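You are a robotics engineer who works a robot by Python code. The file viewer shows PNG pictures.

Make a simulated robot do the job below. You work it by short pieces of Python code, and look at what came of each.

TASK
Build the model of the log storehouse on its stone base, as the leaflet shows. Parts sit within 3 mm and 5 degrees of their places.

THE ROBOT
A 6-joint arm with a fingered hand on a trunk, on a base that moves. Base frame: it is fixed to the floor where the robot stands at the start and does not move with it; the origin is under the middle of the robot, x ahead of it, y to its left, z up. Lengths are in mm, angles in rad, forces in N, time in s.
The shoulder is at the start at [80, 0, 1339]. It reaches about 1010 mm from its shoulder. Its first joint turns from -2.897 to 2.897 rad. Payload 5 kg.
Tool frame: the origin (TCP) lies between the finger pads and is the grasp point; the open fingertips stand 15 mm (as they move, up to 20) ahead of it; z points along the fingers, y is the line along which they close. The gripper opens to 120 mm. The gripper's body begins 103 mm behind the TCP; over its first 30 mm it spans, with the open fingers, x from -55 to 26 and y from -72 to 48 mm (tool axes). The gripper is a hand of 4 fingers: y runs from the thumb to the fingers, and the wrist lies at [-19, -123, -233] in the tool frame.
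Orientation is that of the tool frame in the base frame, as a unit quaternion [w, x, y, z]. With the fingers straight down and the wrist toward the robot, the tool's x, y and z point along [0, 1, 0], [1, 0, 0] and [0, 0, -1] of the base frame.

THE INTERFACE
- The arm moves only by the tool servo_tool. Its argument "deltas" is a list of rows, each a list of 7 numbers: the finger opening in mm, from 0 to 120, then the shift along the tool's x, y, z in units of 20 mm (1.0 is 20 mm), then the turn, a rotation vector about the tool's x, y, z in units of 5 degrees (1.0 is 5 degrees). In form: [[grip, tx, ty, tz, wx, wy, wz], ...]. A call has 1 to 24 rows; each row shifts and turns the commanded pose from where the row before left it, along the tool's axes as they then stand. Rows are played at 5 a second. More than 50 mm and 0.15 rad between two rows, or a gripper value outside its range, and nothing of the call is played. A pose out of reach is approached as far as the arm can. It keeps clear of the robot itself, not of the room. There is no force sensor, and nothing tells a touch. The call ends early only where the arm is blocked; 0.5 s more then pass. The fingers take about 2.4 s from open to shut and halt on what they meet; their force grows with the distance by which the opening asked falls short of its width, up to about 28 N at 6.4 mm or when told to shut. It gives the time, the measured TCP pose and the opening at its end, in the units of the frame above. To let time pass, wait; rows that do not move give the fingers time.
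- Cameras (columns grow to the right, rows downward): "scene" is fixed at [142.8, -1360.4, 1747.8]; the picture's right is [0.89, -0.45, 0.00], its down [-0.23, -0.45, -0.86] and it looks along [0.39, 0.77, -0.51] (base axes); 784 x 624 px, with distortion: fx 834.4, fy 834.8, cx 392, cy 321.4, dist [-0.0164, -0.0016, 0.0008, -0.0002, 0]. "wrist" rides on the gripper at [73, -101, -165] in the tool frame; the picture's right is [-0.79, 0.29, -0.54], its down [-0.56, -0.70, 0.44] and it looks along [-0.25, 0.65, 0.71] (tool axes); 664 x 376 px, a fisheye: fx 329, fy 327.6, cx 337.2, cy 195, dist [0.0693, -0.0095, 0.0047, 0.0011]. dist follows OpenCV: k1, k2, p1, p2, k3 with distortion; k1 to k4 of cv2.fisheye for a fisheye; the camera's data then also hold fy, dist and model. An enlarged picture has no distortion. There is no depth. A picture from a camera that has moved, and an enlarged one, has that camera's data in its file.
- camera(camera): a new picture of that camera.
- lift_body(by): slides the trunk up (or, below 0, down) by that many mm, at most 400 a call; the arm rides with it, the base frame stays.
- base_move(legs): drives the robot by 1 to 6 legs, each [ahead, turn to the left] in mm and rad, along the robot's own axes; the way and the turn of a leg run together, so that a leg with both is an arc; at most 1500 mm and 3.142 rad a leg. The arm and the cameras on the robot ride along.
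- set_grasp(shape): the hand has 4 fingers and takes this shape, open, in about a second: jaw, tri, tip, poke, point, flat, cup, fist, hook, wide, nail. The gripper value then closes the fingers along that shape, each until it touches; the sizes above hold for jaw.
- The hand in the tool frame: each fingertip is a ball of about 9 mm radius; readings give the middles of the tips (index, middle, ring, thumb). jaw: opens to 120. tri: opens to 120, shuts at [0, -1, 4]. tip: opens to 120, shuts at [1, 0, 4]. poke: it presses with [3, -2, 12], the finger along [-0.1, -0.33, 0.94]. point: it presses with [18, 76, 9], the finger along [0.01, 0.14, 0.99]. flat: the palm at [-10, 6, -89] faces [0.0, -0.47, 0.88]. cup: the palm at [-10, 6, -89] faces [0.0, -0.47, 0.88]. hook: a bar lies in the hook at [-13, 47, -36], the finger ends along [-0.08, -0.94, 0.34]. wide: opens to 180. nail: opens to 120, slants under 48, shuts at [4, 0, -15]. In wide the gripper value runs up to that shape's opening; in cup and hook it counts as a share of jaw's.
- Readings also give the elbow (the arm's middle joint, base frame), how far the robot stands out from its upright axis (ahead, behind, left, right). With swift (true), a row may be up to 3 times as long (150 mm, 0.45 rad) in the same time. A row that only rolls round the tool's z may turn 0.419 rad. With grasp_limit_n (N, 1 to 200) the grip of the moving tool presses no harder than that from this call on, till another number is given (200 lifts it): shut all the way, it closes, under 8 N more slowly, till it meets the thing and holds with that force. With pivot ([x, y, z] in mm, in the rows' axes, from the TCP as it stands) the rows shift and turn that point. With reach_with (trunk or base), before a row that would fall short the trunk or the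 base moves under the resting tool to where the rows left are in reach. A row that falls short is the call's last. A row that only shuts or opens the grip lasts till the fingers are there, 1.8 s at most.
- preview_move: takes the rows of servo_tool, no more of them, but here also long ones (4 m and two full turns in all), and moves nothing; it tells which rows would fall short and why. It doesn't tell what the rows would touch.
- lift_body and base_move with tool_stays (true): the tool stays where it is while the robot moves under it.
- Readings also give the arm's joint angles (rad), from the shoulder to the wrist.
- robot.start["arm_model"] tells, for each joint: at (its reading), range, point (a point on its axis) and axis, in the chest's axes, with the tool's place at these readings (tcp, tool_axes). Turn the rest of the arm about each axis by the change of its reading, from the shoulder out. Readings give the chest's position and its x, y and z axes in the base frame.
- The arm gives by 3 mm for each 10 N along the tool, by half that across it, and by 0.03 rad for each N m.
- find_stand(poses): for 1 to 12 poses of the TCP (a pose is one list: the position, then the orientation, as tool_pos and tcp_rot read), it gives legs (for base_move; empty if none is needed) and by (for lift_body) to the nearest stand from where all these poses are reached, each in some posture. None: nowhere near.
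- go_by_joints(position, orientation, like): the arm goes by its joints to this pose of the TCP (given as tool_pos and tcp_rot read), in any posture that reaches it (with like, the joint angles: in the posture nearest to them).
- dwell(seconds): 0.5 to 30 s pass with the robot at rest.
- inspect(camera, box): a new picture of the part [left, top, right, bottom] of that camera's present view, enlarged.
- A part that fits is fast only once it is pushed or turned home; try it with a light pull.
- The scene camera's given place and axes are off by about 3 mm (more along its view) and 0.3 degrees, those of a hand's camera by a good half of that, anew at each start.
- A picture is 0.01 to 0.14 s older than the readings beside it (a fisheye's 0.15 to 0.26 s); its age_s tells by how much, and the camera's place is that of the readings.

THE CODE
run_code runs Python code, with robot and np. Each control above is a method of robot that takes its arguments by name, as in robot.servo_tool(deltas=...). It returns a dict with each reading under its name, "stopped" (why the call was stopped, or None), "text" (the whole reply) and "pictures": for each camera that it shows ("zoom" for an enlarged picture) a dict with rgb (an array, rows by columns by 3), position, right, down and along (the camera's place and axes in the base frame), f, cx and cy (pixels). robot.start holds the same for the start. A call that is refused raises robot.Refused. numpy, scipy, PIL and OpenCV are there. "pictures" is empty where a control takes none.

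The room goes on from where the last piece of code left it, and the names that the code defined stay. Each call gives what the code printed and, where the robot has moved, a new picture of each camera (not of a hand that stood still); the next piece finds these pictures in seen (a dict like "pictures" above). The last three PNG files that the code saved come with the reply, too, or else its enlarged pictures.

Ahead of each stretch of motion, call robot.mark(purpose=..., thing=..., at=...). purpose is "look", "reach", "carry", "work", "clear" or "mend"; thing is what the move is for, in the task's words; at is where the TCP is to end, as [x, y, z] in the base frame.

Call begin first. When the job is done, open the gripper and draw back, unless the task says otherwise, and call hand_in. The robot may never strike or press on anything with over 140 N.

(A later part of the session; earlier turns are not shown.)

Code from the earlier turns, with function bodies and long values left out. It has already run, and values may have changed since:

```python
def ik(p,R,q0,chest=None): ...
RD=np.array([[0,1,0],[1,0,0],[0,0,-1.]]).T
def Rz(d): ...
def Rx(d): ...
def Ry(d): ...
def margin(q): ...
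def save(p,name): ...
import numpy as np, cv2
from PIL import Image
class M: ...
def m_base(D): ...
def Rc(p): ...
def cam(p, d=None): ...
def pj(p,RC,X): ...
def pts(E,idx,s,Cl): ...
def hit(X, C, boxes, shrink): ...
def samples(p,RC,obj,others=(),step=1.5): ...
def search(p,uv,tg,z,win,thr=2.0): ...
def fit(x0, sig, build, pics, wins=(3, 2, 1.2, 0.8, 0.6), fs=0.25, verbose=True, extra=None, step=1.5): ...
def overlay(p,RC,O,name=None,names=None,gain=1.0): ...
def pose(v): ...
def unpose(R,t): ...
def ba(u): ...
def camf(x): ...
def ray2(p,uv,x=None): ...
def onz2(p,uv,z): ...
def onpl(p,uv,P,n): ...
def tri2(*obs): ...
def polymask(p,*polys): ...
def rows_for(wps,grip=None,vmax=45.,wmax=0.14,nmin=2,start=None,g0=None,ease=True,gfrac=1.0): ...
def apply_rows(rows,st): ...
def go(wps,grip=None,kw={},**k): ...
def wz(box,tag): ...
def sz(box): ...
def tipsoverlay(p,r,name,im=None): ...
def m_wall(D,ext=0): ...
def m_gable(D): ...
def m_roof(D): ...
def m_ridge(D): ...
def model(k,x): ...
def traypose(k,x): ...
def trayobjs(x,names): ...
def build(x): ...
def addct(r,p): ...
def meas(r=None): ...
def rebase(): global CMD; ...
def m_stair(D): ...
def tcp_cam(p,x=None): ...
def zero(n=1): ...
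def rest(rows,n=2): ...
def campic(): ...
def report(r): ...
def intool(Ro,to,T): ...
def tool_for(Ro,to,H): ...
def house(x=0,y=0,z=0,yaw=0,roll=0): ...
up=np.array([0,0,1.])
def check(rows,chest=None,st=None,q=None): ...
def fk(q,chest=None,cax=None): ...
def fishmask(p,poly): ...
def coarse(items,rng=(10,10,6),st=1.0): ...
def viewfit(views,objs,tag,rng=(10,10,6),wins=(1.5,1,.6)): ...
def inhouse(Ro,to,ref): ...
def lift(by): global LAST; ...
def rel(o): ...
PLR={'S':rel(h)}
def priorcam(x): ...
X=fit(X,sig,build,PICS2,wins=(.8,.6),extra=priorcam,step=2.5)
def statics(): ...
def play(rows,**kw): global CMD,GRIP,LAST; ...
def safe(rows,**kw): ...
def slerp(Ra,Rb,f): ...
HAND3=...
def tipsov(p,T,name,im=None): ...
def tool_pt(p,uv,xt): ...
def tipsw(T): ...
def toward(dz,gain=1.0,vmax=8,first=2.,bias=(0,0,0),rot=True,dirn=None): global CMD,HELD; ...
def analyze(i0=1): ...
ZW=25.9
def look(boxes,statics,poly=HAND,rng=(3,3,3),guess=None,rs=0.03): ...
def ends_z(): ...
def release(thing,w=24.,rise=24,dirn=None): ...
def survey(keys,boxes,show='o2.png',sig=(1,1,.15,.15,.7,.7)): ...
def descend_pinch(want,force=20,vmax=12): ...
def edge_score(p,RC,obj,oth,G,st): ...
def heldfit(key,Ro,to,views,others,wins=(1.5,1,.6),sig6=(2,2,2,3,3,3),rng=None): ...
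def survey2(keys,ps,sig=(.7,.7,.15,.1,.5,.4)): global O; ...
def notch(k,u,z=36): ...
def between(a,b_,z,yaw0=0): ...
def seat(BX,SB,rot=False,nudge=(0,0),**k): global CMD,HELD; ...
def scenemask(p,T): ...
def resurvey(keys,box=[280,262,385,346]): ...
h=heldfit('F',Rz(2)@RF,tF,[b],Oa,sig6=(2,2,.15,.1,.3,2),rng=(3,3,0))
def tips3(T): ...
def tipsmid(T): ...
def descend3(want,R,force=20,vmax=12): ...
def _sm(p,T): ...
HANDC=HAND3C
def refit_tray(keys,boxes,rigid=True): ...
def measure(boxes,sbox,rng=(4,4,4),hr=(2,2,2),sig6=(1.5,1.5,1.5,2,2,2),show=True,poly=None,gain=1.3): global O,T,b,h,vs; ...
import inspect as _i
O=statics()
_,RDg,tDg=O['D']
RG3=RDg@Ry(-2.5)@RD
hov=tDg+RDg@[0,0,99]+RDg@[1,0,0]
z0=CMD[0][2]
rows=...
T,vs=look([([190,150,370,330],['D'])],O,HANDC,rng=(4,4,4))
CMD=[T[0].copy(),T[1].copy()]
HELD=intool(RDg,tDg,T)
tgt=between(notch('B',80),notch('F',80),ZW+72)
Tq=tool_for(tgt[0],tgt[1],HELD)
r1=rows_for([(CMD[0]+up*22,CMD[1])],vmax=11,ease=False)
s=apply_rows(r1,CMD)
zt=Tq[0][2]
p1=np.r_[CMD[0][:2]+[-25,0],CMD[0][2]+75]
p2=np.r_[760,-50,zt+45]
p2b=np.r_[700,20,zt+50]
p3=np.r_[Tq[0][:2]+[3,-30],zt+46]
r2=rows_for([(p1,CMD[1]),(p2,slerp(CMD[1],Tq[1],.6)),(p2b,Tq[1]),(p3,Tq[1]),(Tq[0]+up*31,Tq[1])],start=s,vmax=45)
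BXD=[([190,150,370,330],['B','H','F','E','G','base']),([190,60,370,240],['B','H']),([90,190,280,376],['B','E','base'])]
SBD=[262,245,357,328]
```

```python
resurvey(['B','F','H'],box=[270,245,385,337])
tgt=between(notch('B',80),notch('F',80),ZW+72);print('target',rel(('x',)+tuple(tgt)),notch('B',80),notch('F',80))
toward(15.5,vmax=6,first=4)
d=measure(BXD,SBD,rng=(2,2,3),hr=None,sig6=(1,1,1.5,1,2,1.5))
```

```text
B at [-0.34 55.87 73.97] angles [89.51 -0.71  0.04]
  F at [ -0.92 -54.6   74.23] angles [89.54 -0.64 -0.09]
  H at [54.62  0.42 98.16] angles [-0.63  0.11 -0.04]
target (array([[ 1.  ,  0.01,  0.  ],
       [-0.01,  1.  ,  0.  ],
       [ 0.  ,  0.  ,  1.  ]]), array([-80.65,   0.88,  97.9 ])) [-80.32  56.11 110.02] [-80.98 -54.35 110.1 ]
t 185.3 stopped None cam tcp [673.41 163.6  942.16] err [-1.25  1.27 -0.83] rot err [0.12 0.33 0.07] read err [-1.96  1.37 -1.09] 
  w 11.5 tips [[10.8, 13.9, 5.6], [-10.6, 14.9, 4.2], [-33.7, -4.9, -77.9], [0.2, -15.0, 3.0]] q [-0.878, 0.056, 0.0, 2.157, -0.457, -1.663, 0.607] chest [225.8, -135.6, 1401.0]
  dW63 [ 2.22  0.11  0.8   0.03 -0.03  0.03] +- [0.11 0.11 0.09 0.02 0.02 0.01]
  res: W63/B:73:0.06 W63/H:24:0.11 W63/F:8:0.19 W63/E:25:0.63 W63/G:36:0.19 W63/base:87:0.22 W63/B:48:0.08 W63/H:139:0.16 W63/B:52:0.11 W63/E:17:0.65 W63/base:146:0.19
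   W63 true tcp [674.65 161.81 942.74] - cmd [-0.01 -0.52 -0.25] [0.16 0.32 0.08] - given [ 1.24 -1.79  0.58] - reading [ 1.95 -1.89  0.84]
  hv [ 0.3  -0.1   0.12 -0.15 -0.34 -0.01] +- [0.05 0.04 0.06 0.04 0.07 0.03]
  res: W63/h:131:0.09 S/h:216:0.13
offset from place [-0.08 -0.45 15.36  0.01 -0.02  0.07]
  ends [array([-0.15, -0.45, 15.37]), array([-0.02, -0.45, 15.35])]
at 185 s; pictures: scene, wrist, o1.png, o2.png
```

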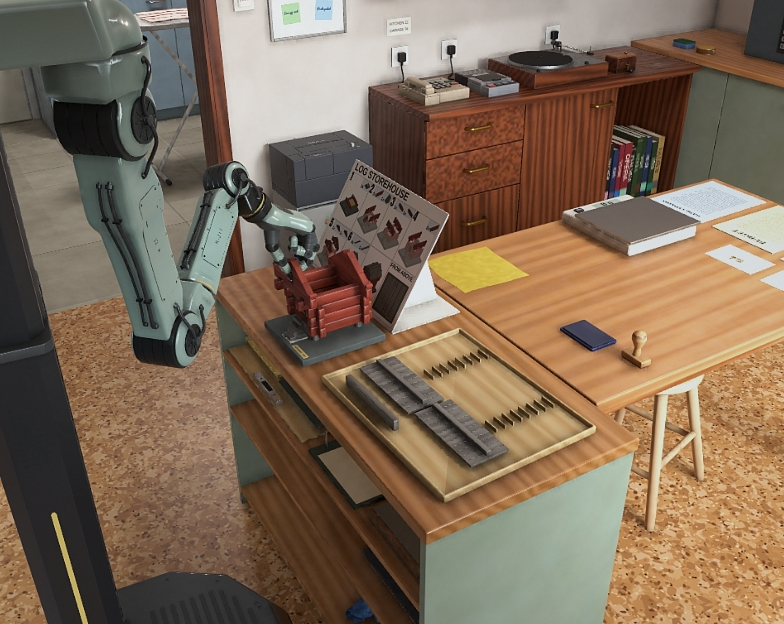

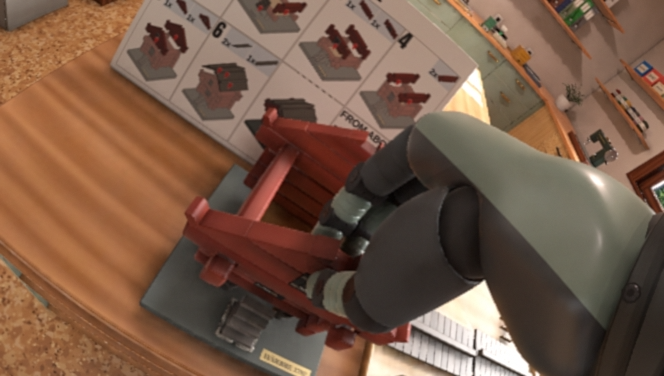

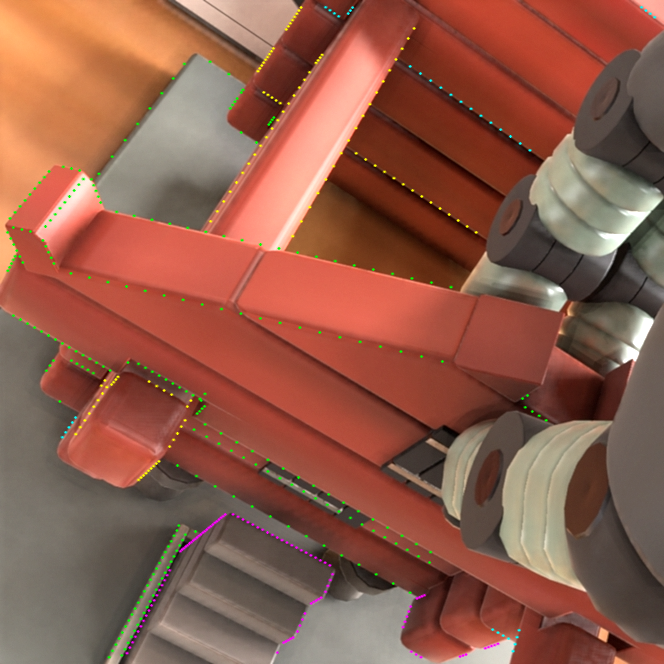

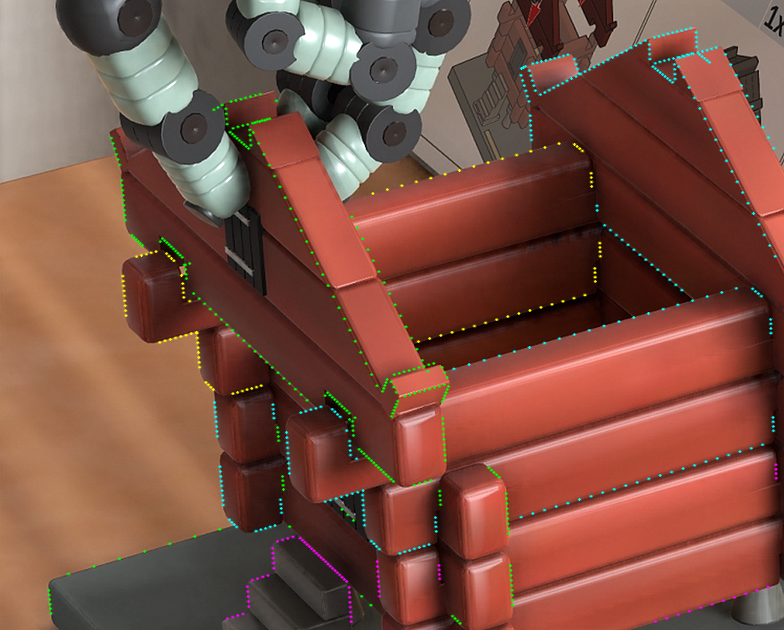

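```python
toward(8.8,vmax=2.8,first=1.2,rot=False)
d=measure(BXD,SBD,rng=(2,2,3),hr=None,sig6=(1,1,1.5,1,2,1))
if max(ends_z())<10.5:
    CMD=[T[0].copy(),T[1].copy()];HELD=intool(h[1],h[2],T)
    lat=np.clip(np.array([0,-.2])-d[:2],-.8,.8)
    play(rest(rows_for([(CMD[0]-up*(d[2]+.1)+house()[0]@np.r_[lat,0],CMD[1])],vmax=3.,ease=False)))
    d=measure(BXD,SBD,rng=(2,2,3),hr=None,sig6=(1,1,1.5,1,2,1))
```

```text
t 186.3 stopped None cam tcp [673.58 162.55 936.21] err [-1.12  0.29  0.04] rot err [-0.14  0.13 -0.  ] read err [-1.4   1.24 -0.68] 
  w 11.5 tips [[10.8, 13.9, 5.6], [-10.6, 14.9, 4.2], [-33.7, -4.9, -77.9], [0.2, -15.0, 3.0]] q [-0.88, 0.049, 0.0, 2.143, -0.457, -1.644, 0.616] chest [225.7, -135.6, 1401.0]
  dW64 [ 0.19 -0.19  1.09  0.06 -0.03  0.05] +- [0.11 0.11 0.1  0.02 0.02 0.02]
  res: W64/B:72:0.06 W64/H:13:0.14 W64/F:7:0.09 W64/G:31:0.26 W64/base:88:0.21 W64/B:51:0.05 W64/H:121:0.17 W64/B:47:0.09 W64/base:134:0.18
   W64 true tcp [674.65 162.54 935.65] - cmd [-0.05  0.28 -0.52] [-0.06  0.09  0.01] - given [ 1.07 -0.01 -0.56] - reading [ 1.35 -0.96  0.15]
  hv [ 0.15 -0.03 -0.23  0.03 -0.05 -0.02] +- [0.05 0.04 0.06 0.05 0.07 0.03]
  res: W64/h:117:0.09 S/h:180:0.15
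offset from place [ 0.01  0.18  8.05 -0.03  0.02  0.06]
  ends [array([-0.04,  0.19,  8.03]), array([0.07, 0.19, 8.08])]
t 187.4 stopped None cam tcp [672.56 163.62 928.21] err [-2.11  1.46  0.71] rot err [ 0.01 -0.06 -0.  ] read err [-1.07  0.75  0.4 ] 
  w 11.5 tips [[11.2, 14.7, 4.7], [-10.6, 14.9, 4.2], [-33.7, -4.9, -77.9], [0.2, -15.0, 3.0]] q [-0.878, 0.038, 0.0, 2.129, -0.457, -1.621, 0.628] chest [225.6, -135.7, 1401.0]
  dW65 [ 2.02 -0.3   2.23  0.06 -0.05  0.05] +- [0.11 0.11 0.1  0.02 0.02 0.02]
  res: W65/B:71:0.05 W65/H:13:0.11 W65/F:2:0.09 W65/E:2:0.10 W65/G:30:0.19 W65/base:89:0.19 W65/B:53:0.07 W65/H:116:0.15 W65/B:45:0.10 W65/E:2:0.06 W65/base:126:0.24
   W65 true tcp [675.05 162.1  927.88] - cmd [ 0.39 -0.06  0.38] [ 0.1  -0.08  0.02] - given [ 2.5  -1.52 -0.33] - reading [ 1.45 -0.8  -0.02]
  hv [-0.16 -0.05  0.19 -0.04  0.12 -0.03] +- [0.05 0.05 0.07 0.05 0.07 0.03]
  res: W65/h:110:0.09 S/h:174:0.17
offset from place [ 0.31 -0.22  0.47  0.03  0.05  0.05]
  ends [array([ 0.27, -0.23,  0.5 ]), array([ 0.38, -0.23,  0.43])]
at 187 s; pictures: scene, wrist, o1.png, o2.png
```

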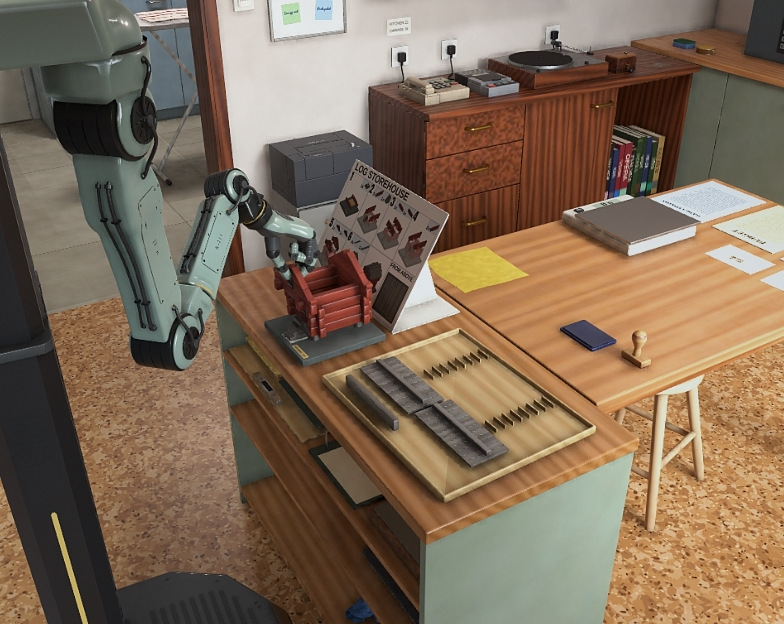

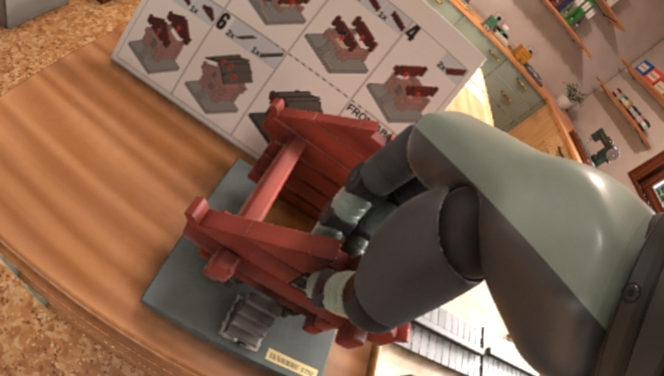

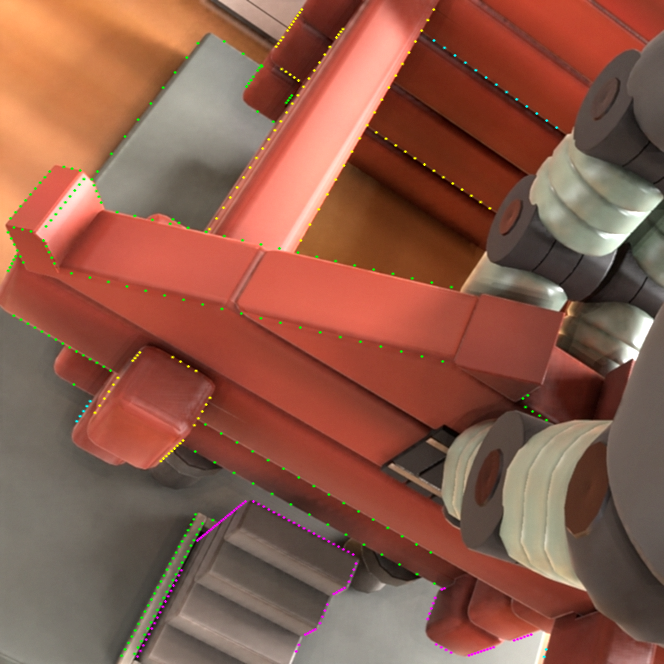

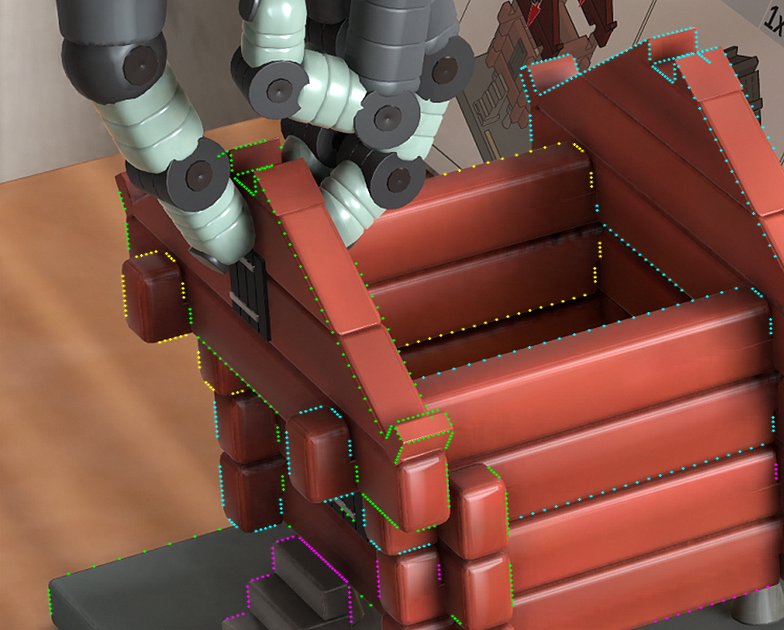

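```python
PLR['D']=rel(h)
p1=robot.inspect(camera='wrist',box=[175,25,285,125])
p2=robot.inspect(camera='scene',box=[335,350,465,445])
p3=robot.inspect(camera='scene',box=[400,385,520,478])
print({k:X[k] for k in X if not k.startswith('dW')})
```

```text
{'t': 15.680180105485766, 'r': 3.433142469299987, 're': 3.487459127206489, 'nw': 17.305499400026054, 'nd': 11.476269722781586, 'L': 153.86408894785714, 'p': 110.0, 'px': 110.0, 'h': 23.79283621779023, 'ov': 24.987104561200248, 'zs': 25.712364842730018, 'sx0': -120.1181788227921, 'sx1': 89.7473165673616, 'sy': 100.0, 'sh': 15.699281398488795, 'sr': 1.9411095671060328, 'fy': 44.798999046061674, 'fz': 32.13677354393202, 'ft': 4.86405047551957, 'lx0': -112.14687213150958, 'lx1': -100.10199371956675, 'ly0': -91.92952528995495, 'ly1': -31.78089634978772, 'ky': 18.141295573341225, 'kw': 2.749734000582934, 'kh': 3.9034119350268797, 'kx0': -108.05503467529424, 'kx1': -69.8873051752469, 'base': array([754.62, 166.1 , 767.79,   4.58]), 'dS': array([-2.02, -2.71, -6.32, -0.15, -0.13,  0.33]), 'zt': 755.8961563992153, 'sw': 34.059610714134394, 'sd': 35.41575329333296, 'st': 41.89416860501765, 'pA': array([ 875.36, -103.14,    5.3 ]), 'pB': array([ 917.05, -109.37,    5.24]), 'pC': array([956.96, -95.71,   5.27]), 'pE': array([ 894.68, -312.16,    5.26]), 'pF': array([ 933.38, -295.21,    7.75]), 'pG': array([ 976.25, -304.64,    5.29]), 'pS': array([ 730.5 , -352.25,   95.18]), 'ov2': 2.985508908491301, 'gt': 15.610977231692965, 'gL': 183.96691915682243, 'ga': 33.661382702211114, 'gy': 83.944739153763, 'gz': 27.81114830858696, 'gn': 15.592709941555533, 'gf': 70.18008142302547, 'gh': 9.951518381153484, 'gw': 7.102933100621622, 'rw': 87.34244162008254, 'rL': 185.24444241658978, 'rt': 4.801541516562674, 'bw': 12.068842620979838, 'bL':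 175.38674707291133, 'bh': 10.985623932340197, 'br': 1.88833515591528, 'zr': 10.811760431123869, 'qt': 13.89006872966927, 'qr': 3.5229628547354324, 'qw': 17.500060340320328, 'qd': 4.798714345999325, 'qL': 185.973137466525, 'qh': 25.61872022072414, 'pD': array([996.87, -90.11,   5.41]), 'pH': array([1016.92, -299.17,    5.42]), 'p1': array([ 793.79, -109.79,    5.45]), 'p2': array([ 820.69, -301.95,    4.98]), 'pQ': array([ 710.42, -142.69,    5.44])}
at 187 s; pictures: 621_zoom.png, 622_zoom.png, 623_zoom.png
```

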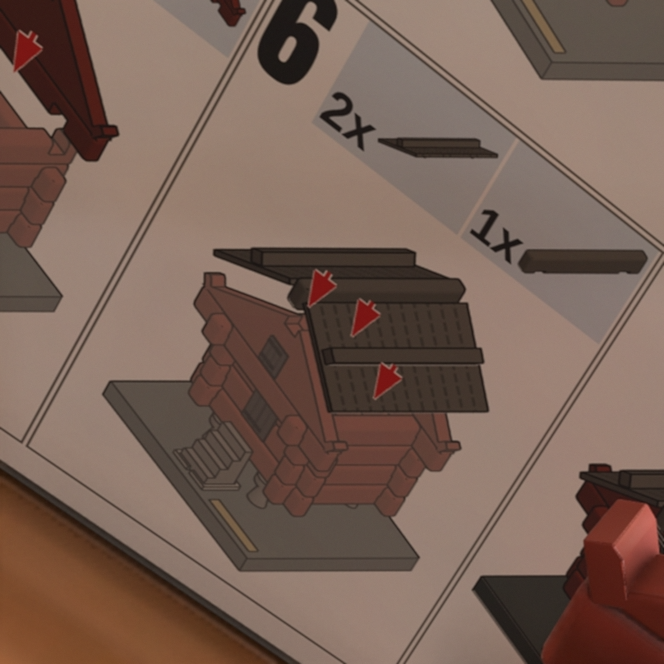

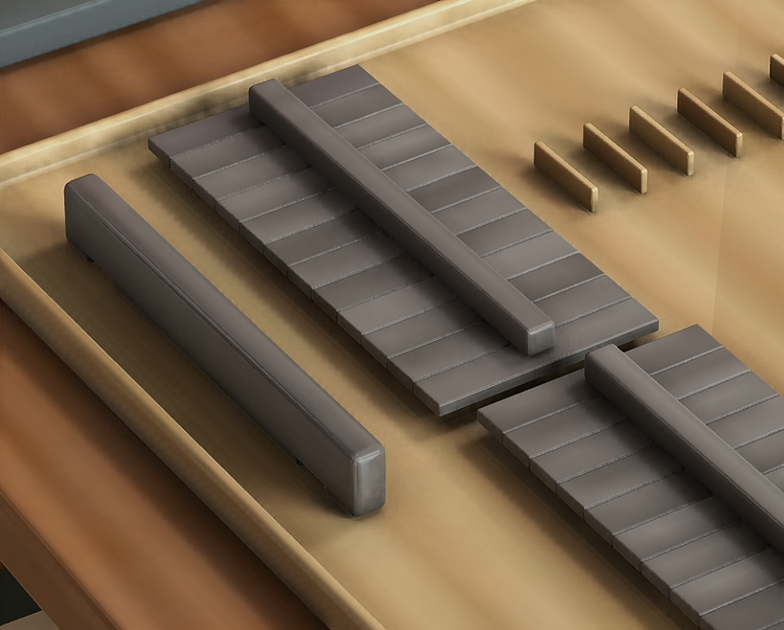

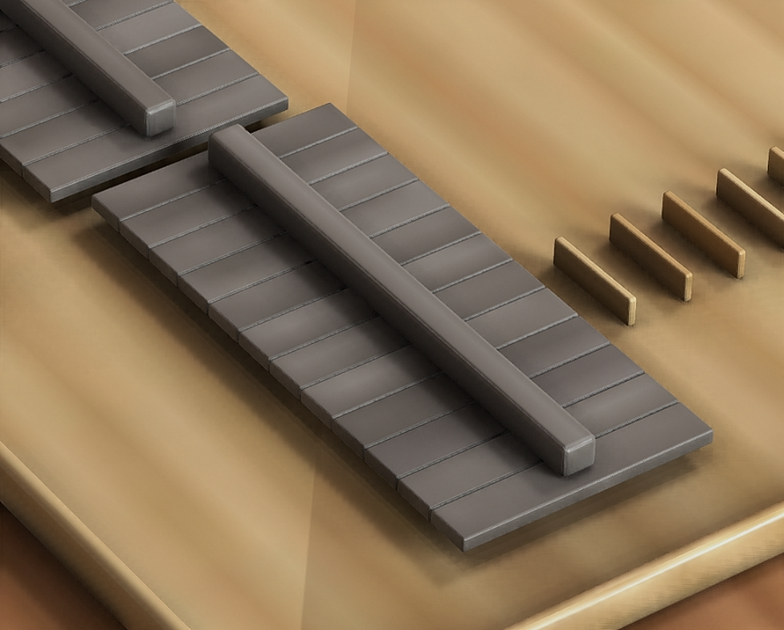

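```python
O=statics()
ga=X['ga']
def roofpose(side,X0=-12.7,Y0=0.5,yaw=-0.4,Z0=98.1):
    # side +1 left, -1 right ; origin = middle of boards' top face ; local y along the batten
    s=np.array([0,-side*np.cos(np.radians(ga)),np.sin(np.radians(ga))]);n=np.array([0,side*np.sin(np.radians(ga)),np.cos(np.radians(ga))])
    p=np.array([0,side*X['gy'],X['gz']])+s*X['rw']/2+n*X['rt']
    Rh,th=house(X0,Y0,Z0,yaw);return Rh@Rx(-side*ga)@Rz(90),th+Rh@p
P={}
for k in 'Q12': P['pick'+k]=(O[k][2]+up*(20 if k=='Q' else 13),O[k][1]@RD)
Rr,tr=house(-12.7,.5,163.6,90);P['ridge']=(tr+up*20,Rr@RD);P['ridge+40']=(tr+up*60,Rr@RD)
for sd,nm in ((1,'L'),(-1,'R')):
    R_,t_=roofpose(sd);P['roof'+nm]=(t_+R_@[0,0,13],R_@RD);P['roof'+nm+'+']=(t_+R_@[0,0,45]+up*20,R_@RD)
for zc in (1401,1440,1460,1480,1500,1520,1540):
    ch=[225.6,-135.7,zc];out=[]
    for k,(p,R) in P.items():
        best=None
        q0=[0,.3,0,1.5,0,-1.2,0] if k.startswith('pick') else [-.3,.3,0,1.5,-1.0,-1.2,0]
        q,e=ik(p,R,q0,ch);out.append('%s %.2f'%(k,margin(q) if e<.1 else -e))
        if zc==1480: print('     ',k,np.round(q,2))
    print(zc,out)
```

```text
1401 ['pickQ 0.63', 'pick1 0.82', 'pick2 0.85', 'ridge 0.17', 'ridge+40 0.09', 'roofL 0.07', 'roofL+ -4.59', 'roofR 0.33', 'roofR+ 0.25']
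1440 ['pickQ 0.75', 'pick1 0.93', 'pick2 0.96', 'ridge 0.25', 'ridge+40 0.17', 'roofL 0.16', 'roofL+ 0.07', 'roofR 0.36', 'roofR+ 0.29']
1460 ['pickQ 0.81', 'pick1 0.99', 'pick2 1.00', 'ridge 0.29', 'ridge+40 0.21', 'roofL 0.22', 'roofL+ 0.12', 'roofR 0.38', 'roofR+ 0.30']
      pickQ [ 0.09 -0.2   0.    1.69  0.17 -0.87 -0.28]
      pick1 [-0.02 -0.    0.    1.51  0.08 -0.87 -0.13]
      pick2 [ 0.42  0.18  0.    1.28  0.39 -0.93 -0.69]
      ridge [-0.4   0.34  0.    1.56  0.62 -1.67 -1.14]
      ridge+40 [-0.4   0.37  0.    1.64  0.63 -1.76 -1.08]
      roofL [-0.73  0.59  0.    1.17  0.05 -1.74 -0.93]
      roofL+ [-0.76  0.64  0.    1.22  0.05 -1.84 -0.9 ]
      roofR [-0.06  0.27  0.    1.3   1.23 -1.61 -1.58]
      roofR+ [-0.03  0.26  0.    1.44  1.24 -1.69 -1.47]
1480 ['pickQ 0.87', 'pick1 1.06', 'pick2 0.93', 'ridge 0.34', 'ridge+40 0.25', 'roofL 0.27', 'roofL+ 0.17', 'roofR 0.40', 'roofR+ 0.32']
1500 ['pickQ 0.94', 'pick1 1.08', 'pick2 0.85', 'ridge 0.38', 'ridge+40 0.29', 'roofL 0.32', 'roofL+ 0.22', 'roofR 0.42', 'roofR+ 0.34']
1520 ['pickQ 0.98', 'pick1 1.01', 'pick2 0.76', 'ridge 0.43', 'ridge+40 0.34', 'roofL 0.38', 'roofL+ 0.28', 'roofR 0.44', 'roofR+ 0.36']
1540 ['pickQ 0.99', 'pick1 0.92', 'pick2 0.67', 'ridge 0.47', 'ridge+40 0.38', 'roofL 0.44', 'roofL+ 0.33', 'roofR 0.47', 'roofR+ 0.38']
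at 187 s; pictures: none, as the robot has not moved
```

```python
p=sz([335,350,465,445]);RC=camf(X)(p)
def bp(p,uv,z):
    R,C=camf(X)(p);d=R.T@np.array([(uv[0]-p['cx'])/p['f'],(uv[1]-p['cy'])/p['f'],1]);return C+d*(z-C[2])/d[2]
_,RQ,tQ=O['Q']
# tray corner (front, near the scene camera) for the rim height
p2=sz([415,465,485,521]);Image.fromarray(p2['rgb']).save('a.png')
for z in (8,12,16):
    print(z,[np.round((bp(p,uv,755.9+z)-tQ)@RQ,1) for uv in [(5,252),(200,505),(295,628),(0,275),(265,628)]])
overlay(p,RC,O,'b.png',gain=1.2)
```

```text
8 [array([-31.8,  87.7,   8. ]), array([-47.8, -67.2,   8. ]), array([ -54.7, -134.9,    8. ]), array([-39.8,  76.8,   8. ]), array([ -62.4, -129.9,    8. ])]
12 [array([-34.5,  82.6,  12. ]), array([-50.4, -71.6,  12. ]), array([ -57.3, -139.1,   12. ]), array([-42.5,  71.8,  12. ]), array([ -65. , -134.1,   12. ])]
16 [array([-37.1,  77.6,  16. ]), array([-53., -76.,  16.]), array([ -59.8, -143.2,   16. ]), array([-45.1,  66.8,  16. ]), array([ -67.5, -138.3,   16. ])]
at 187 s; pictures: a.png, b.png
```

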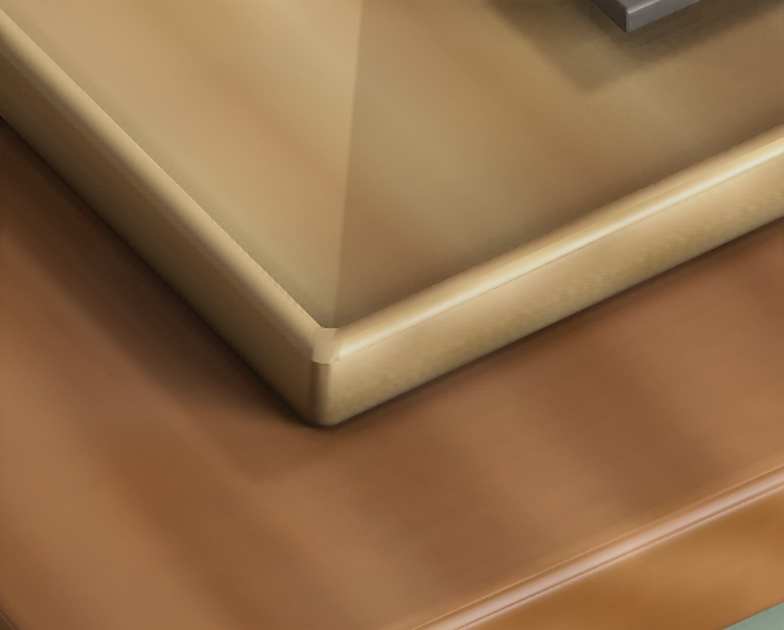

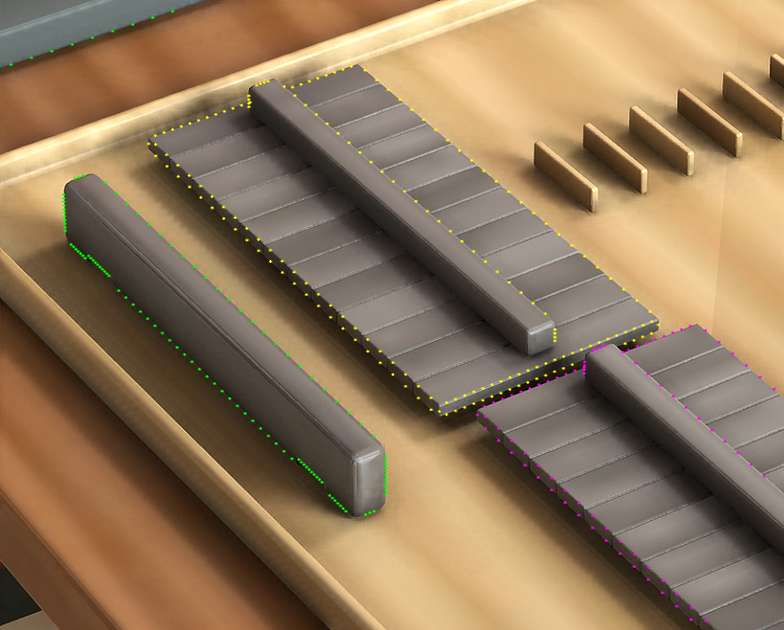

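```python
CMD=[T[0].copy(),T[1].copy()]
robot.mark(purpose='clear',thing='hatch gable',at=(CMD[0]+up*60).tolist())
play([[27.,0,0,0,0,0,0]])
lift(60)
RG3=RQ@Ry(-2.0)@RD
hov=tQ+RQ@[0,0,57]
robot.mark(purpose='reach',thing='ridge beam',at=(tQ+up*22).tolist())
rows=rows_for([(np.array([686,30,965.]),slerp(CMD[1],RG3,.4)),(hov+[-2,22,55],RG3),(hov,RG3)],grip=27.,vmax=45)
safe(rest(rows))
O=statics()
T,vs=look([([170,140,370,340],['Q','1']),([200,60,380,240],['1'])],O,HAND3,rng=(5,5,4))
overlay(vs[0],camf(X)(vs[0]),O,'o1.png',gain=1.1)
print((tips3(T)-tQ)@RQ, (tipsmid(T)-tQ)@RQ)
```

```text
t 188.9 stopped None cam tcp [672.39 163.56 927.79] err [-2.66  1.46 -0.09] rot err [-0.12  0.05 -0.01] read err [-1.65  0.7  -0.48] 
  w 26.4 tips [[11.1, 23.4, 4.8], [-11.5, 22.6, 3.5], [-32.9, -7.8, -67.3], [-0.3, -23.7, 4.3]] q [-0.878, 0.038, 0.0, 2.129, -0.456, -1.62, 0.628] chest [225.7, -135.6, 1401.0]
t 190.2 stopped None cam tcp [672.88 162.59 986.71] err [-2.17  0.49 -1.17] rot err [-0.03 -0.05 -0.11] read err [-1.85  0.1   0.02] 
  w 26.4 tips [[11.1, 23.4, 4.8], [-11.5, 22.6, 3.5], [-32.9, -7.6, -64.6], [-0.3, -23.7, 4.3]] q [-0.878, 0.035, 0.0, 2.131, -0.456, -1.62, 0.628] chest [226.1, -135.6, 1460.5]
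12 rows, margins [0.42, 0.37, 0.33, 0.33, 0.36, 0.41, 0.48, 0.57, 0.65, 0.69, 0.69, 0.69]
t 192.7 stopped None cam tcp [ 709.19 -142.02  813.59] err [-1.24  0.67  0.69] rot err [-0.15 -0.19 -0.29] read err [-0.92  0.89  0.3 ] 
  w 26.4 tips [[11.1, 23.4, 4.8], [-11.5, 22.6, 3.5], [-32.9, -7.6, -64.6], [-0.3, -23.7, 4.3]] q [0.101, -0.255, 0.0, 1.894, 0.168, -0.977, -0.269] chest [226.1, -135.7, 1460.5]
  dW66 [ 0.04 -0.29  1.01 -0.01  0.01  0.02] +- [0.17 0.13 0.22 0.03 0.03 0.03]
  res: W66/Q:48:0.04 W66/1:59:0.08 W66/1:88:0.08
   W66 true tcp [ 710.07 -142.12  813.05] - cmd [-0.35  0.58  0.16] [-0.15 -0.19 -0.32] - given [ 0.88 -0.1  -0.53] - reading [ 0.57 -0.32 -0.15]
[[ 23.33  11.56  53.22]
 [ 22.35 -11.03  54.55]
 [-23.82   0.42  51.96]] [-0.49  0.35 52.92]
at 193 s; pictures: scene, wrist, o1.png
```

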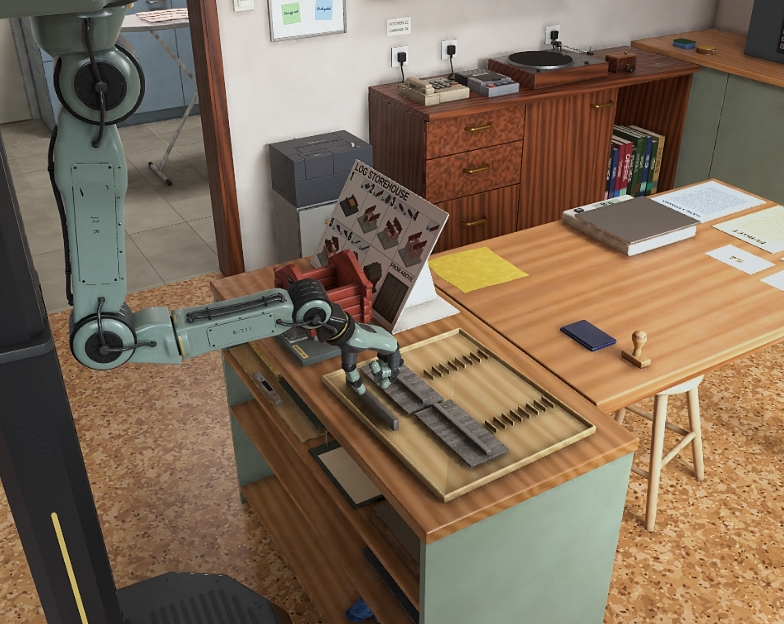

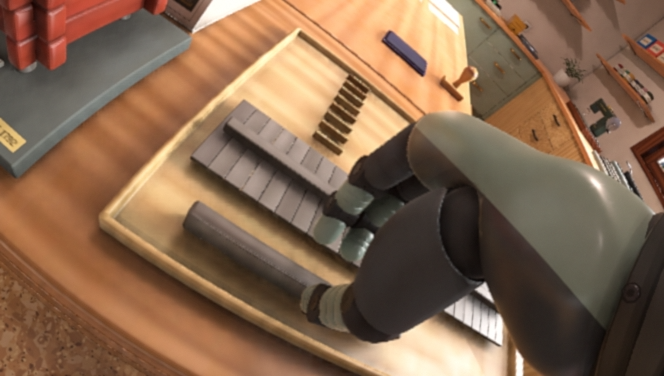

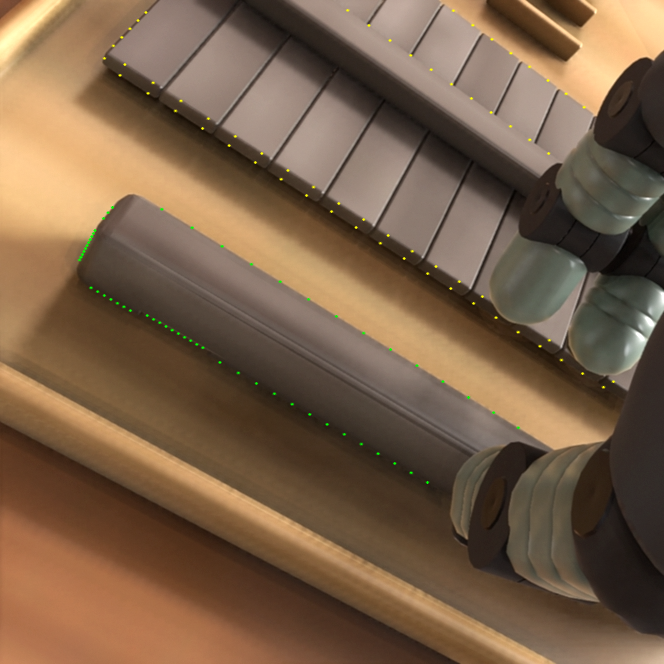

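```python
CMD=[T[0].copy(),T[1].copy()]
descend3(tQ+RQ@[0,0,17.3],RG3,force=15)
KEY='Q';HELD=intool(RQ,tQ,CMD);tgt=(RQ,tQ)
d=measure([([170,140,370,340],['1']),([200,60,380,240],['1'])],[335,350,425,440],hr=(2,2,1.5),gain=1.1)
print((tips3(T)-h[2])@h[1])
```

```text
t 195.7 stopped None cam tcp [ 709.86 -142.15  776.94] err [-0.74  0.28 -0.49] rot err [-0.2  -0.29  0.26] read err [-1.    1.33 -0.33] 
  w 8.0 tips [[11.5, 13.3, 4.9], [-11.5, 14.2, 5.3], [-33.2, -7.3, -73.2], [-0.6, -14.1, 2.6]] q [0.105, -0.246, 0.0, 1.78, 0.19, -0.874, -0.307] chest [226.1, -135.7, 1460.5]
  dW67 [ 0.29 -0.04  0.71  0.   -0.    0.  ] +- [0.2  0.14 0.33 0.03 0.03 0.03]
  res: W67/1:29:0.06 W67/1:88:0.05
   W67 true tcp [ 710.49 -142.46  776.64] - cmd [-0.11 -0.04 -0.8 ] [-0.19 -0.29  0.26] - given [ 0.63 -0.32 -0.31] - reading [ 0.89 -1.36 -0.46]
  hv [-0.52  0.21  0.17 -0.01  1.23  0.15] +- [0.48 0.09 0.85 0.54 0.94 0.28]
  res: W67/h:37:0.01 S/h:41:0.07
offset from place [-1.05 -0.32  0.13 -0.13  0.95  0.41]
  ends [array([-1.24, -0.3 ,  0.02]), array([-0.46, -0.28,  0.23])]
[[ 14.39  11.94  16.46]
 [ 15.25 -11.07  16.16]
 [-13.13  -0.09  17.24]]
at 196 s; pictures: scene, wrist, o1.png, o2.png
```

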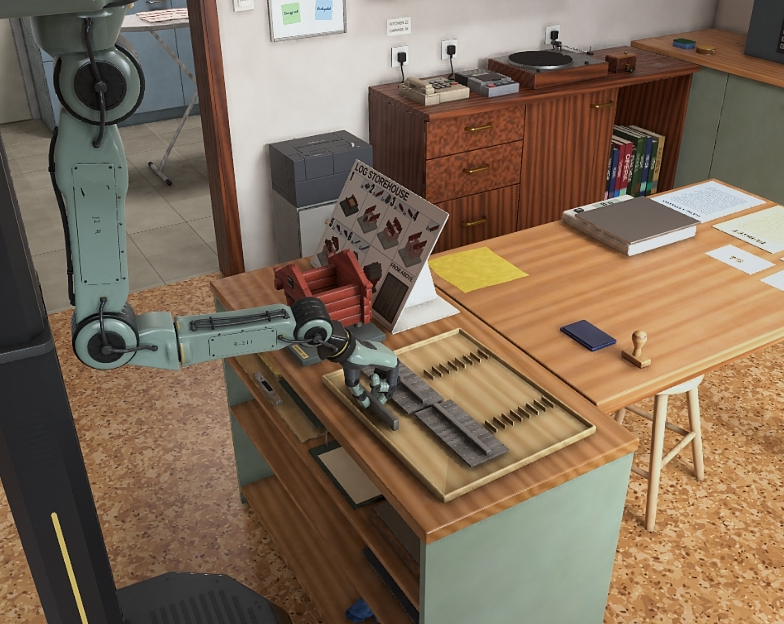

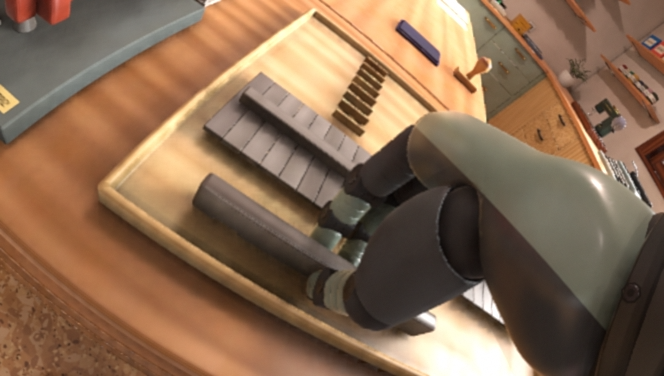

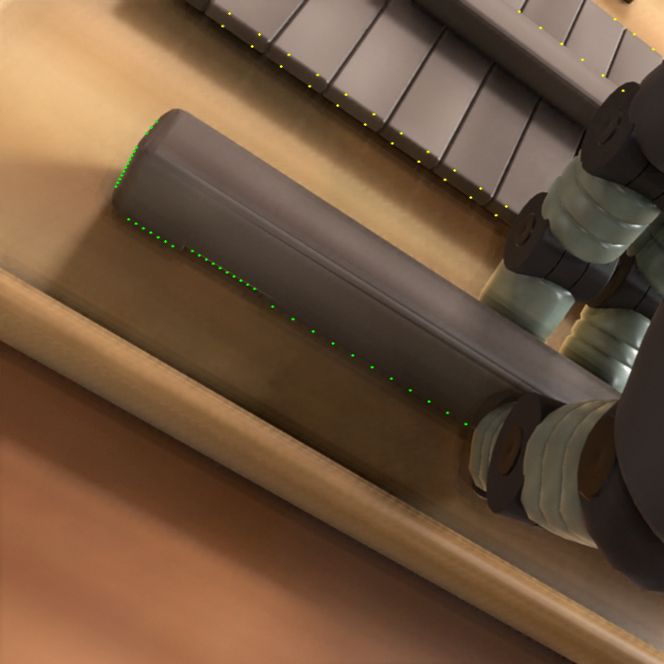

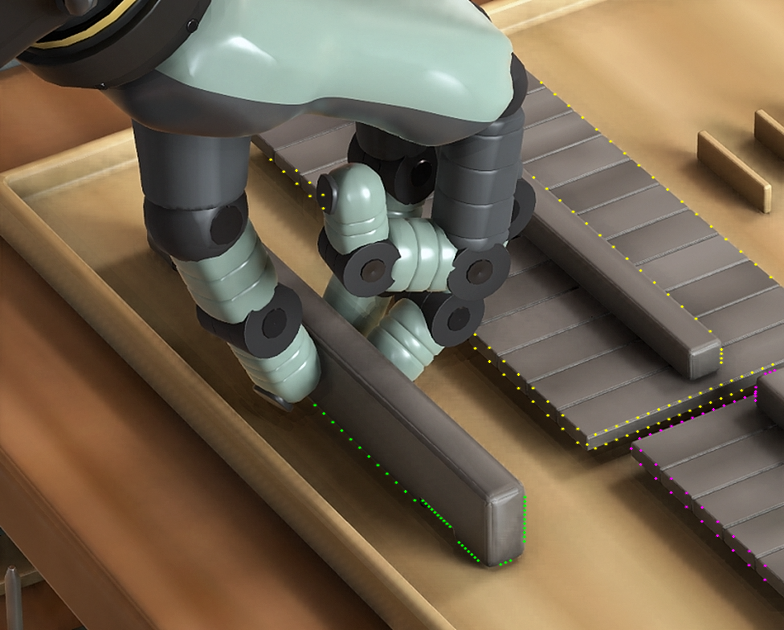

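```python
m=model('Q',X);print(m.__dict__.keys())
for k,v in m.__dict__.items():
    try: print(k,len(v),v[:6] if k.lower().startswith('s') else v[:1])
    except Exception as e: print(k,v)
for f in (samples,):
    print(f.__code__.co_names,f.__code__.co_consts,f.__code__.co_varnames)
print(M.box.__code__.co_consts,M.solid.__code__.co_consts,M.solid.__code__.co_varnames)
```

```text
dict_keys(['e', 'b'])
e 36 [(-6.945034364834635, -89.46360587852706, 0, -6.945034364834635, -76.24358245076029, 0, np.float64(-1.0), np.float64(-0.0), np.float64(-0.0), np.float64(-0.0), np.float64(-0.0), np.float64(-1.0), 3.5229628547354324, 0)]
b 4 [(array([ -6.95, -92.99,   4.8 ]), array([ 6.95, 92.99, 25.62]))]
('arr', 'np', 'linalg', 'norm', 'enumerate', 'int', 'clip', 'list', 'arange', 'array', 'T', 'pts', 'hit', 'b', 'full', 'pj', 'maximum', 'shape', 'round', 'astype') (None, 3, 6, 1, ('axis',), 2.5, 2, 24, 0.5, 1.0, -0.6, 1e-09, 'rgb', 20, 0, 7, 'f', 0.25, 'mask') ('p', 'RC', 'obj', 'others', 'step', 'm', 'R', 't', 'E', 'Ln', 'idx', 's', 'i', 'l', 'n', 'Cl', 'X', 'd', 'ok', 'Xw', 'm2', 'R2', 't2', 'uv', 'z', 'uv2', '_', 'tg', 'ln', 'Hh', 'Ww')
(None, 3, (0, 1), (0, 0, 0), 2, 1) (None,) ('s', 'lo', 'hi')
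at 196 s; pictures: none, as the robot has not moved
```

```python
_mr=m_ridge
def m_ridge(D):
    m=_mr(D);m.b=[(lo_+[.9,.9,0],hi_-[.9,.9,.9 if hi_[2]>20 else 0]) for lo_,hi_ in m.b];return m
_sm0=_sm
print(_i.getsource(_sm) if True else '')
d=measure([([170,140,370,340],['1']),([200,60,380,240],['1'])],[335,350,425,440],hr=(2,2,1.5),gain=1.1)
print((tips3(T)-h[2])@h[1])
```

```text
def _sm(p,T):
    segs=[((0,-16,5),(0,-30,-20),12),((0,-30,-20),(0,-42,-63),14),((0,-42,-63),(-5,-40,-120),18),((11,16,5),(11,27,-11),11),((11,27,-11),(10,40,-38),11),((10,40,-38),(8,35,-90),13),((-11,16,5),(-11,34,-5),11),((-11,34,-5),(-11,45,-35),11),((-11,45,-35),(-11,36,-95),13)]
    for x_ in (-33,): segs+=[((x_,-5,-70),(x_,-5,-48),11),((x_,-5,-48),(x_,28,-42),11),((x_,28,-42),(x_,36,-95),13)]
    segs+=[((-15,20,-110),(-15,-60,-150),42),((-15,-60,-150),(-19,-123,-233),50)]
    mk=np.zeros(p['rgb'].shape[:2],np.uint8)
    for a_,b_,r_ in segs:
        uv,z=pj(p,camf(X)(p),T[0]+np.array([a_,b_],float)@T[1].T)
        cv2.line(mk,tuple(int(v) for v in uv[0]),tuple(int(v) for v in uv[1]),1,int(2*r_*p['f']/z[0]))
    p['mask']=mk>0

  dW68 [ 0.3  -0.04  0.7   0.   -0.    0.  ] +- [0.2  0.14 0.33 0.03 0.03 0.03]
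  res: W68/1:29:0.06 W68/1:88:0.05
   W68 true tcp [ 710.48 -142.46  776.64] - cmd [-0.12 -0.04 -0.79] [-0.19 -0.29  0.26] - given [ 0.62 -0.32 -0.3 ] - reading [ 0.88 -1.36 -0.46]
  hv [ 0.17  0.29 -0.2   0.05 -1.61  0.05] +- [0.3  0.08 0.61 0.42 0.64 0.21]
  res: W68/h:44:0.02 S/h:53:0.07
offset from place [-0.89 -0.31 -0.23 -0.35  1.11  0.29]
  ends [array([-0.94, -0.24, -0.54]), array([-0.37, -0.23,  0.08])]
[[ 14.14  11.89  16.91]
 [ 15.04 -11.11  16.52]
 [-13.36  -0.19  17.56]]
at 196 s; pictures: o1.png, o2.png
```

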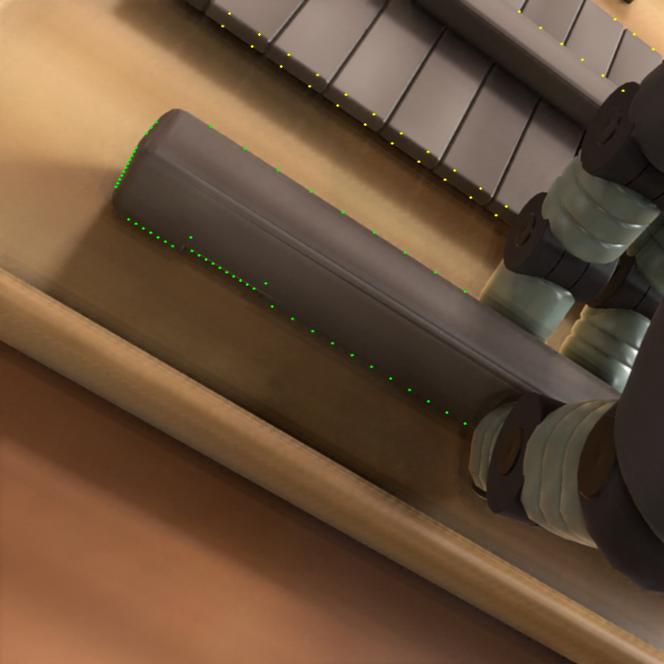

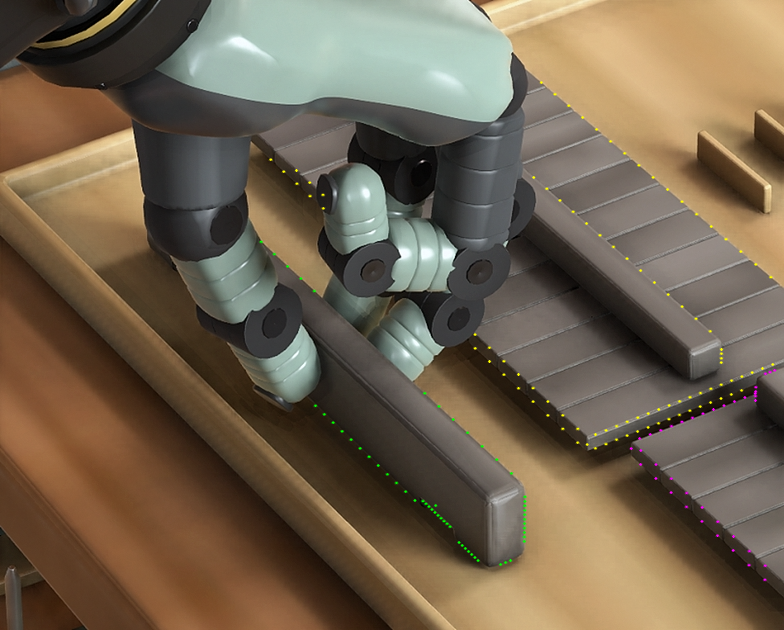

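```python
CMD=[T[0].copy(),T[1].copy()];HELD=intool(h[1],h[2],T)
def apex(k): return PLR[k][1]+PLR[k][0]@[0,0,X['gf']]
def ridgetgt():
    a,b_=apex('D'),apex('H');c=(a+b_)/2;v=a-b_
    return house(c[0],c[1],c[2]-X['qd'],np.degrees(np.arctan2(-v[0],v[1])))
tgt=ridgetgt();print('target',rel(('x',)+tuple(tgt)))
Tq=tool_for(tgt[0],tgt[1],HELD);print(Tq[0])
robot.mark(purpose='carry',thing='ridge beam',at=Tq[0].tolist())
lift(60)
zt=Tq[0][2]
p1=np.r_[CMD[0][:2]+[6,30],CMD[0][2]+85];p2=np.r_[Tq[0][:2]+[-6,-130],zt+36];p3=np.r_[Tq[0][:2]+[0,-30],zt+40]
rows=rows_for([(p1,slerp(CMD[1],Tq[1],.3)),(p2,slerp(CMD[1],Tq[1],.8)),(p3,Tq[1]),(Tq[0]+up*25,Tq[1])],vmax=42)
safe(rest(rows))
```

```text
target (array([[ 0., -1.,  0.],
       [ 1.,  0.,  0.],
       [ 0.,  0.,  1.]]), array([-12.76,   0.54, 163.65]))
[741.42 166.14 952.44]
t 196.9 stopped None cam tcp [ 709.98 -141.73  837.59] err [-0.5   0.74  0.95] rot err [0.06 0.09 0.06] read err [ 0.72 -0.54  0.16] 
  w 8.0 tips [[11.5, 13.3, 4.9], [-11.5, 14.2, 5.3], [-33.0, -4.9, -77.8], [-0.6, -14.1, 2.6]] q [0.105, -0.246, 0.0, 1.785, 0.19, -0.88, -0.305] chest [226.5, -135.6, 1518.4]
16 rows, margins [0.76, 0.71, 0.66, 0.63, 0.63, 0.57, 0.5, 0.43, 0.37, 0.33, 0.32, 0.31, 0.36, 0.39, 0.39, 0.39]
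t 200.3 stopped None cam tcp [737.36 164.66 979.03] err [-4.07 -1.48  1.6 ] rot err [0.4  0.65 0.22] read err [-1.82 -0.94  3.26] 
  w 8.0 tips [[11.5, 13.3, 4.9], [-11.5, 14.2, 5.3], [-33.0, -4.9, -77.8], [-0.6, -14.1, 2.6]] q [-0.372, 0.305, 0.0, 1.56, 0.686, -1.639, -1.175] chest [226.5, -135.6, 1518.3]
at 200 s; pictures: scene, wrist
```

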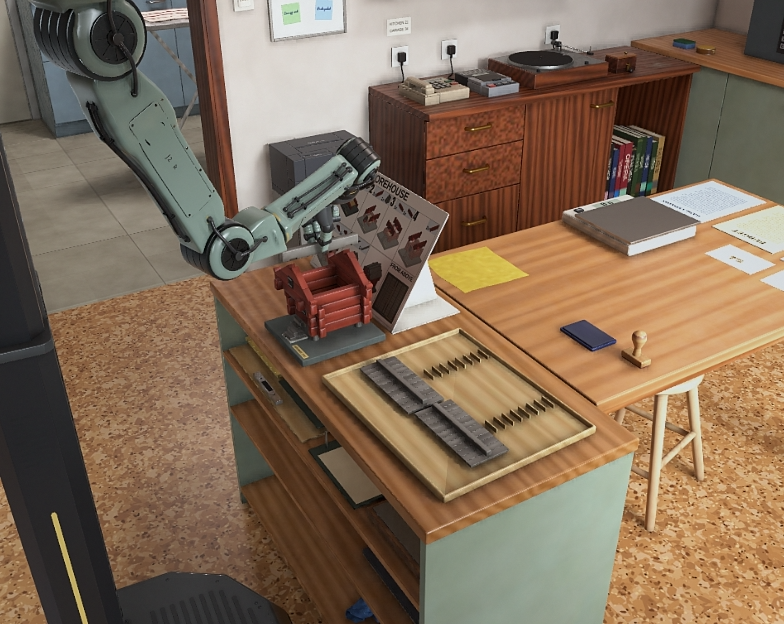

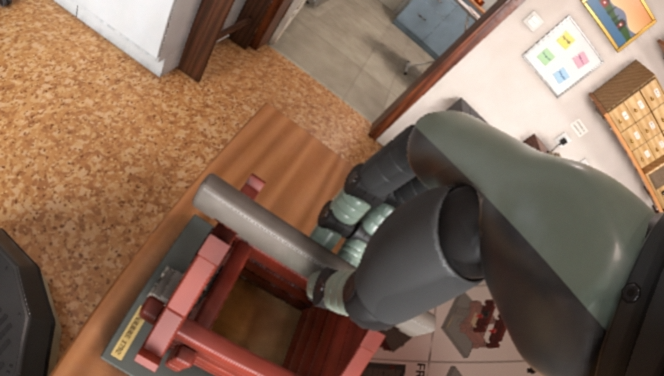

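```python
BXQ=[([170,150,350,330],['D','B','E','base']),([95,215,260,376],['D','F','E','base']),([290,240,450,376],['H','G','B'])]
SBQ=[272,222,372,302]
d=measure(BXQ,SBQ,rng=(6,5,4),hr=(2,2,2),gain=1.1)
overlay(vs[1],camf(X)(vs[1]),O,'o3.png',gain=1.2)
```

```text
dW69 [ 1.91  0.2  -0.51 -0.06  0.03 -0.08] +- [0.08 0.09 0.09 0.02 0.02 0.02]
  res: W69/D:129:0.16 W69/B:21:0.16 W69/E:42:0.17 W69/base:46:0.27 W69/D:135:0.20 W69/F:47:0.15 W69/E:54:0.22 W69/base:118:0.12 W69/H:30:0.09 W69/G:15:0.13 W69/B:4:0.26
   W69 true tcp [739.12 164.67 980.34] - cmd [-2.31 -1.48  2.9 ] [0.36 0.55 0.22] - given [1.76 0.01 1.31] - reading [-0.48 -0.53 -0.36]
  hv [-0.29  0.41 -0.49  0.05  0.66  0.23] +- [0.04 0.13 0.07 0.46 0.08 0.08]
  res: W69/h:51:0.05 S/h:78:0.11
offset from place [-2.65 -1.22 27.65  0.5   1.18  0.45]
  ends [array([-2.39, -1.76, 28.78]), array([-2.42, -0.89, 26.52])]
at 200 s; pictures: o1.png, o2.png, o3.png
```

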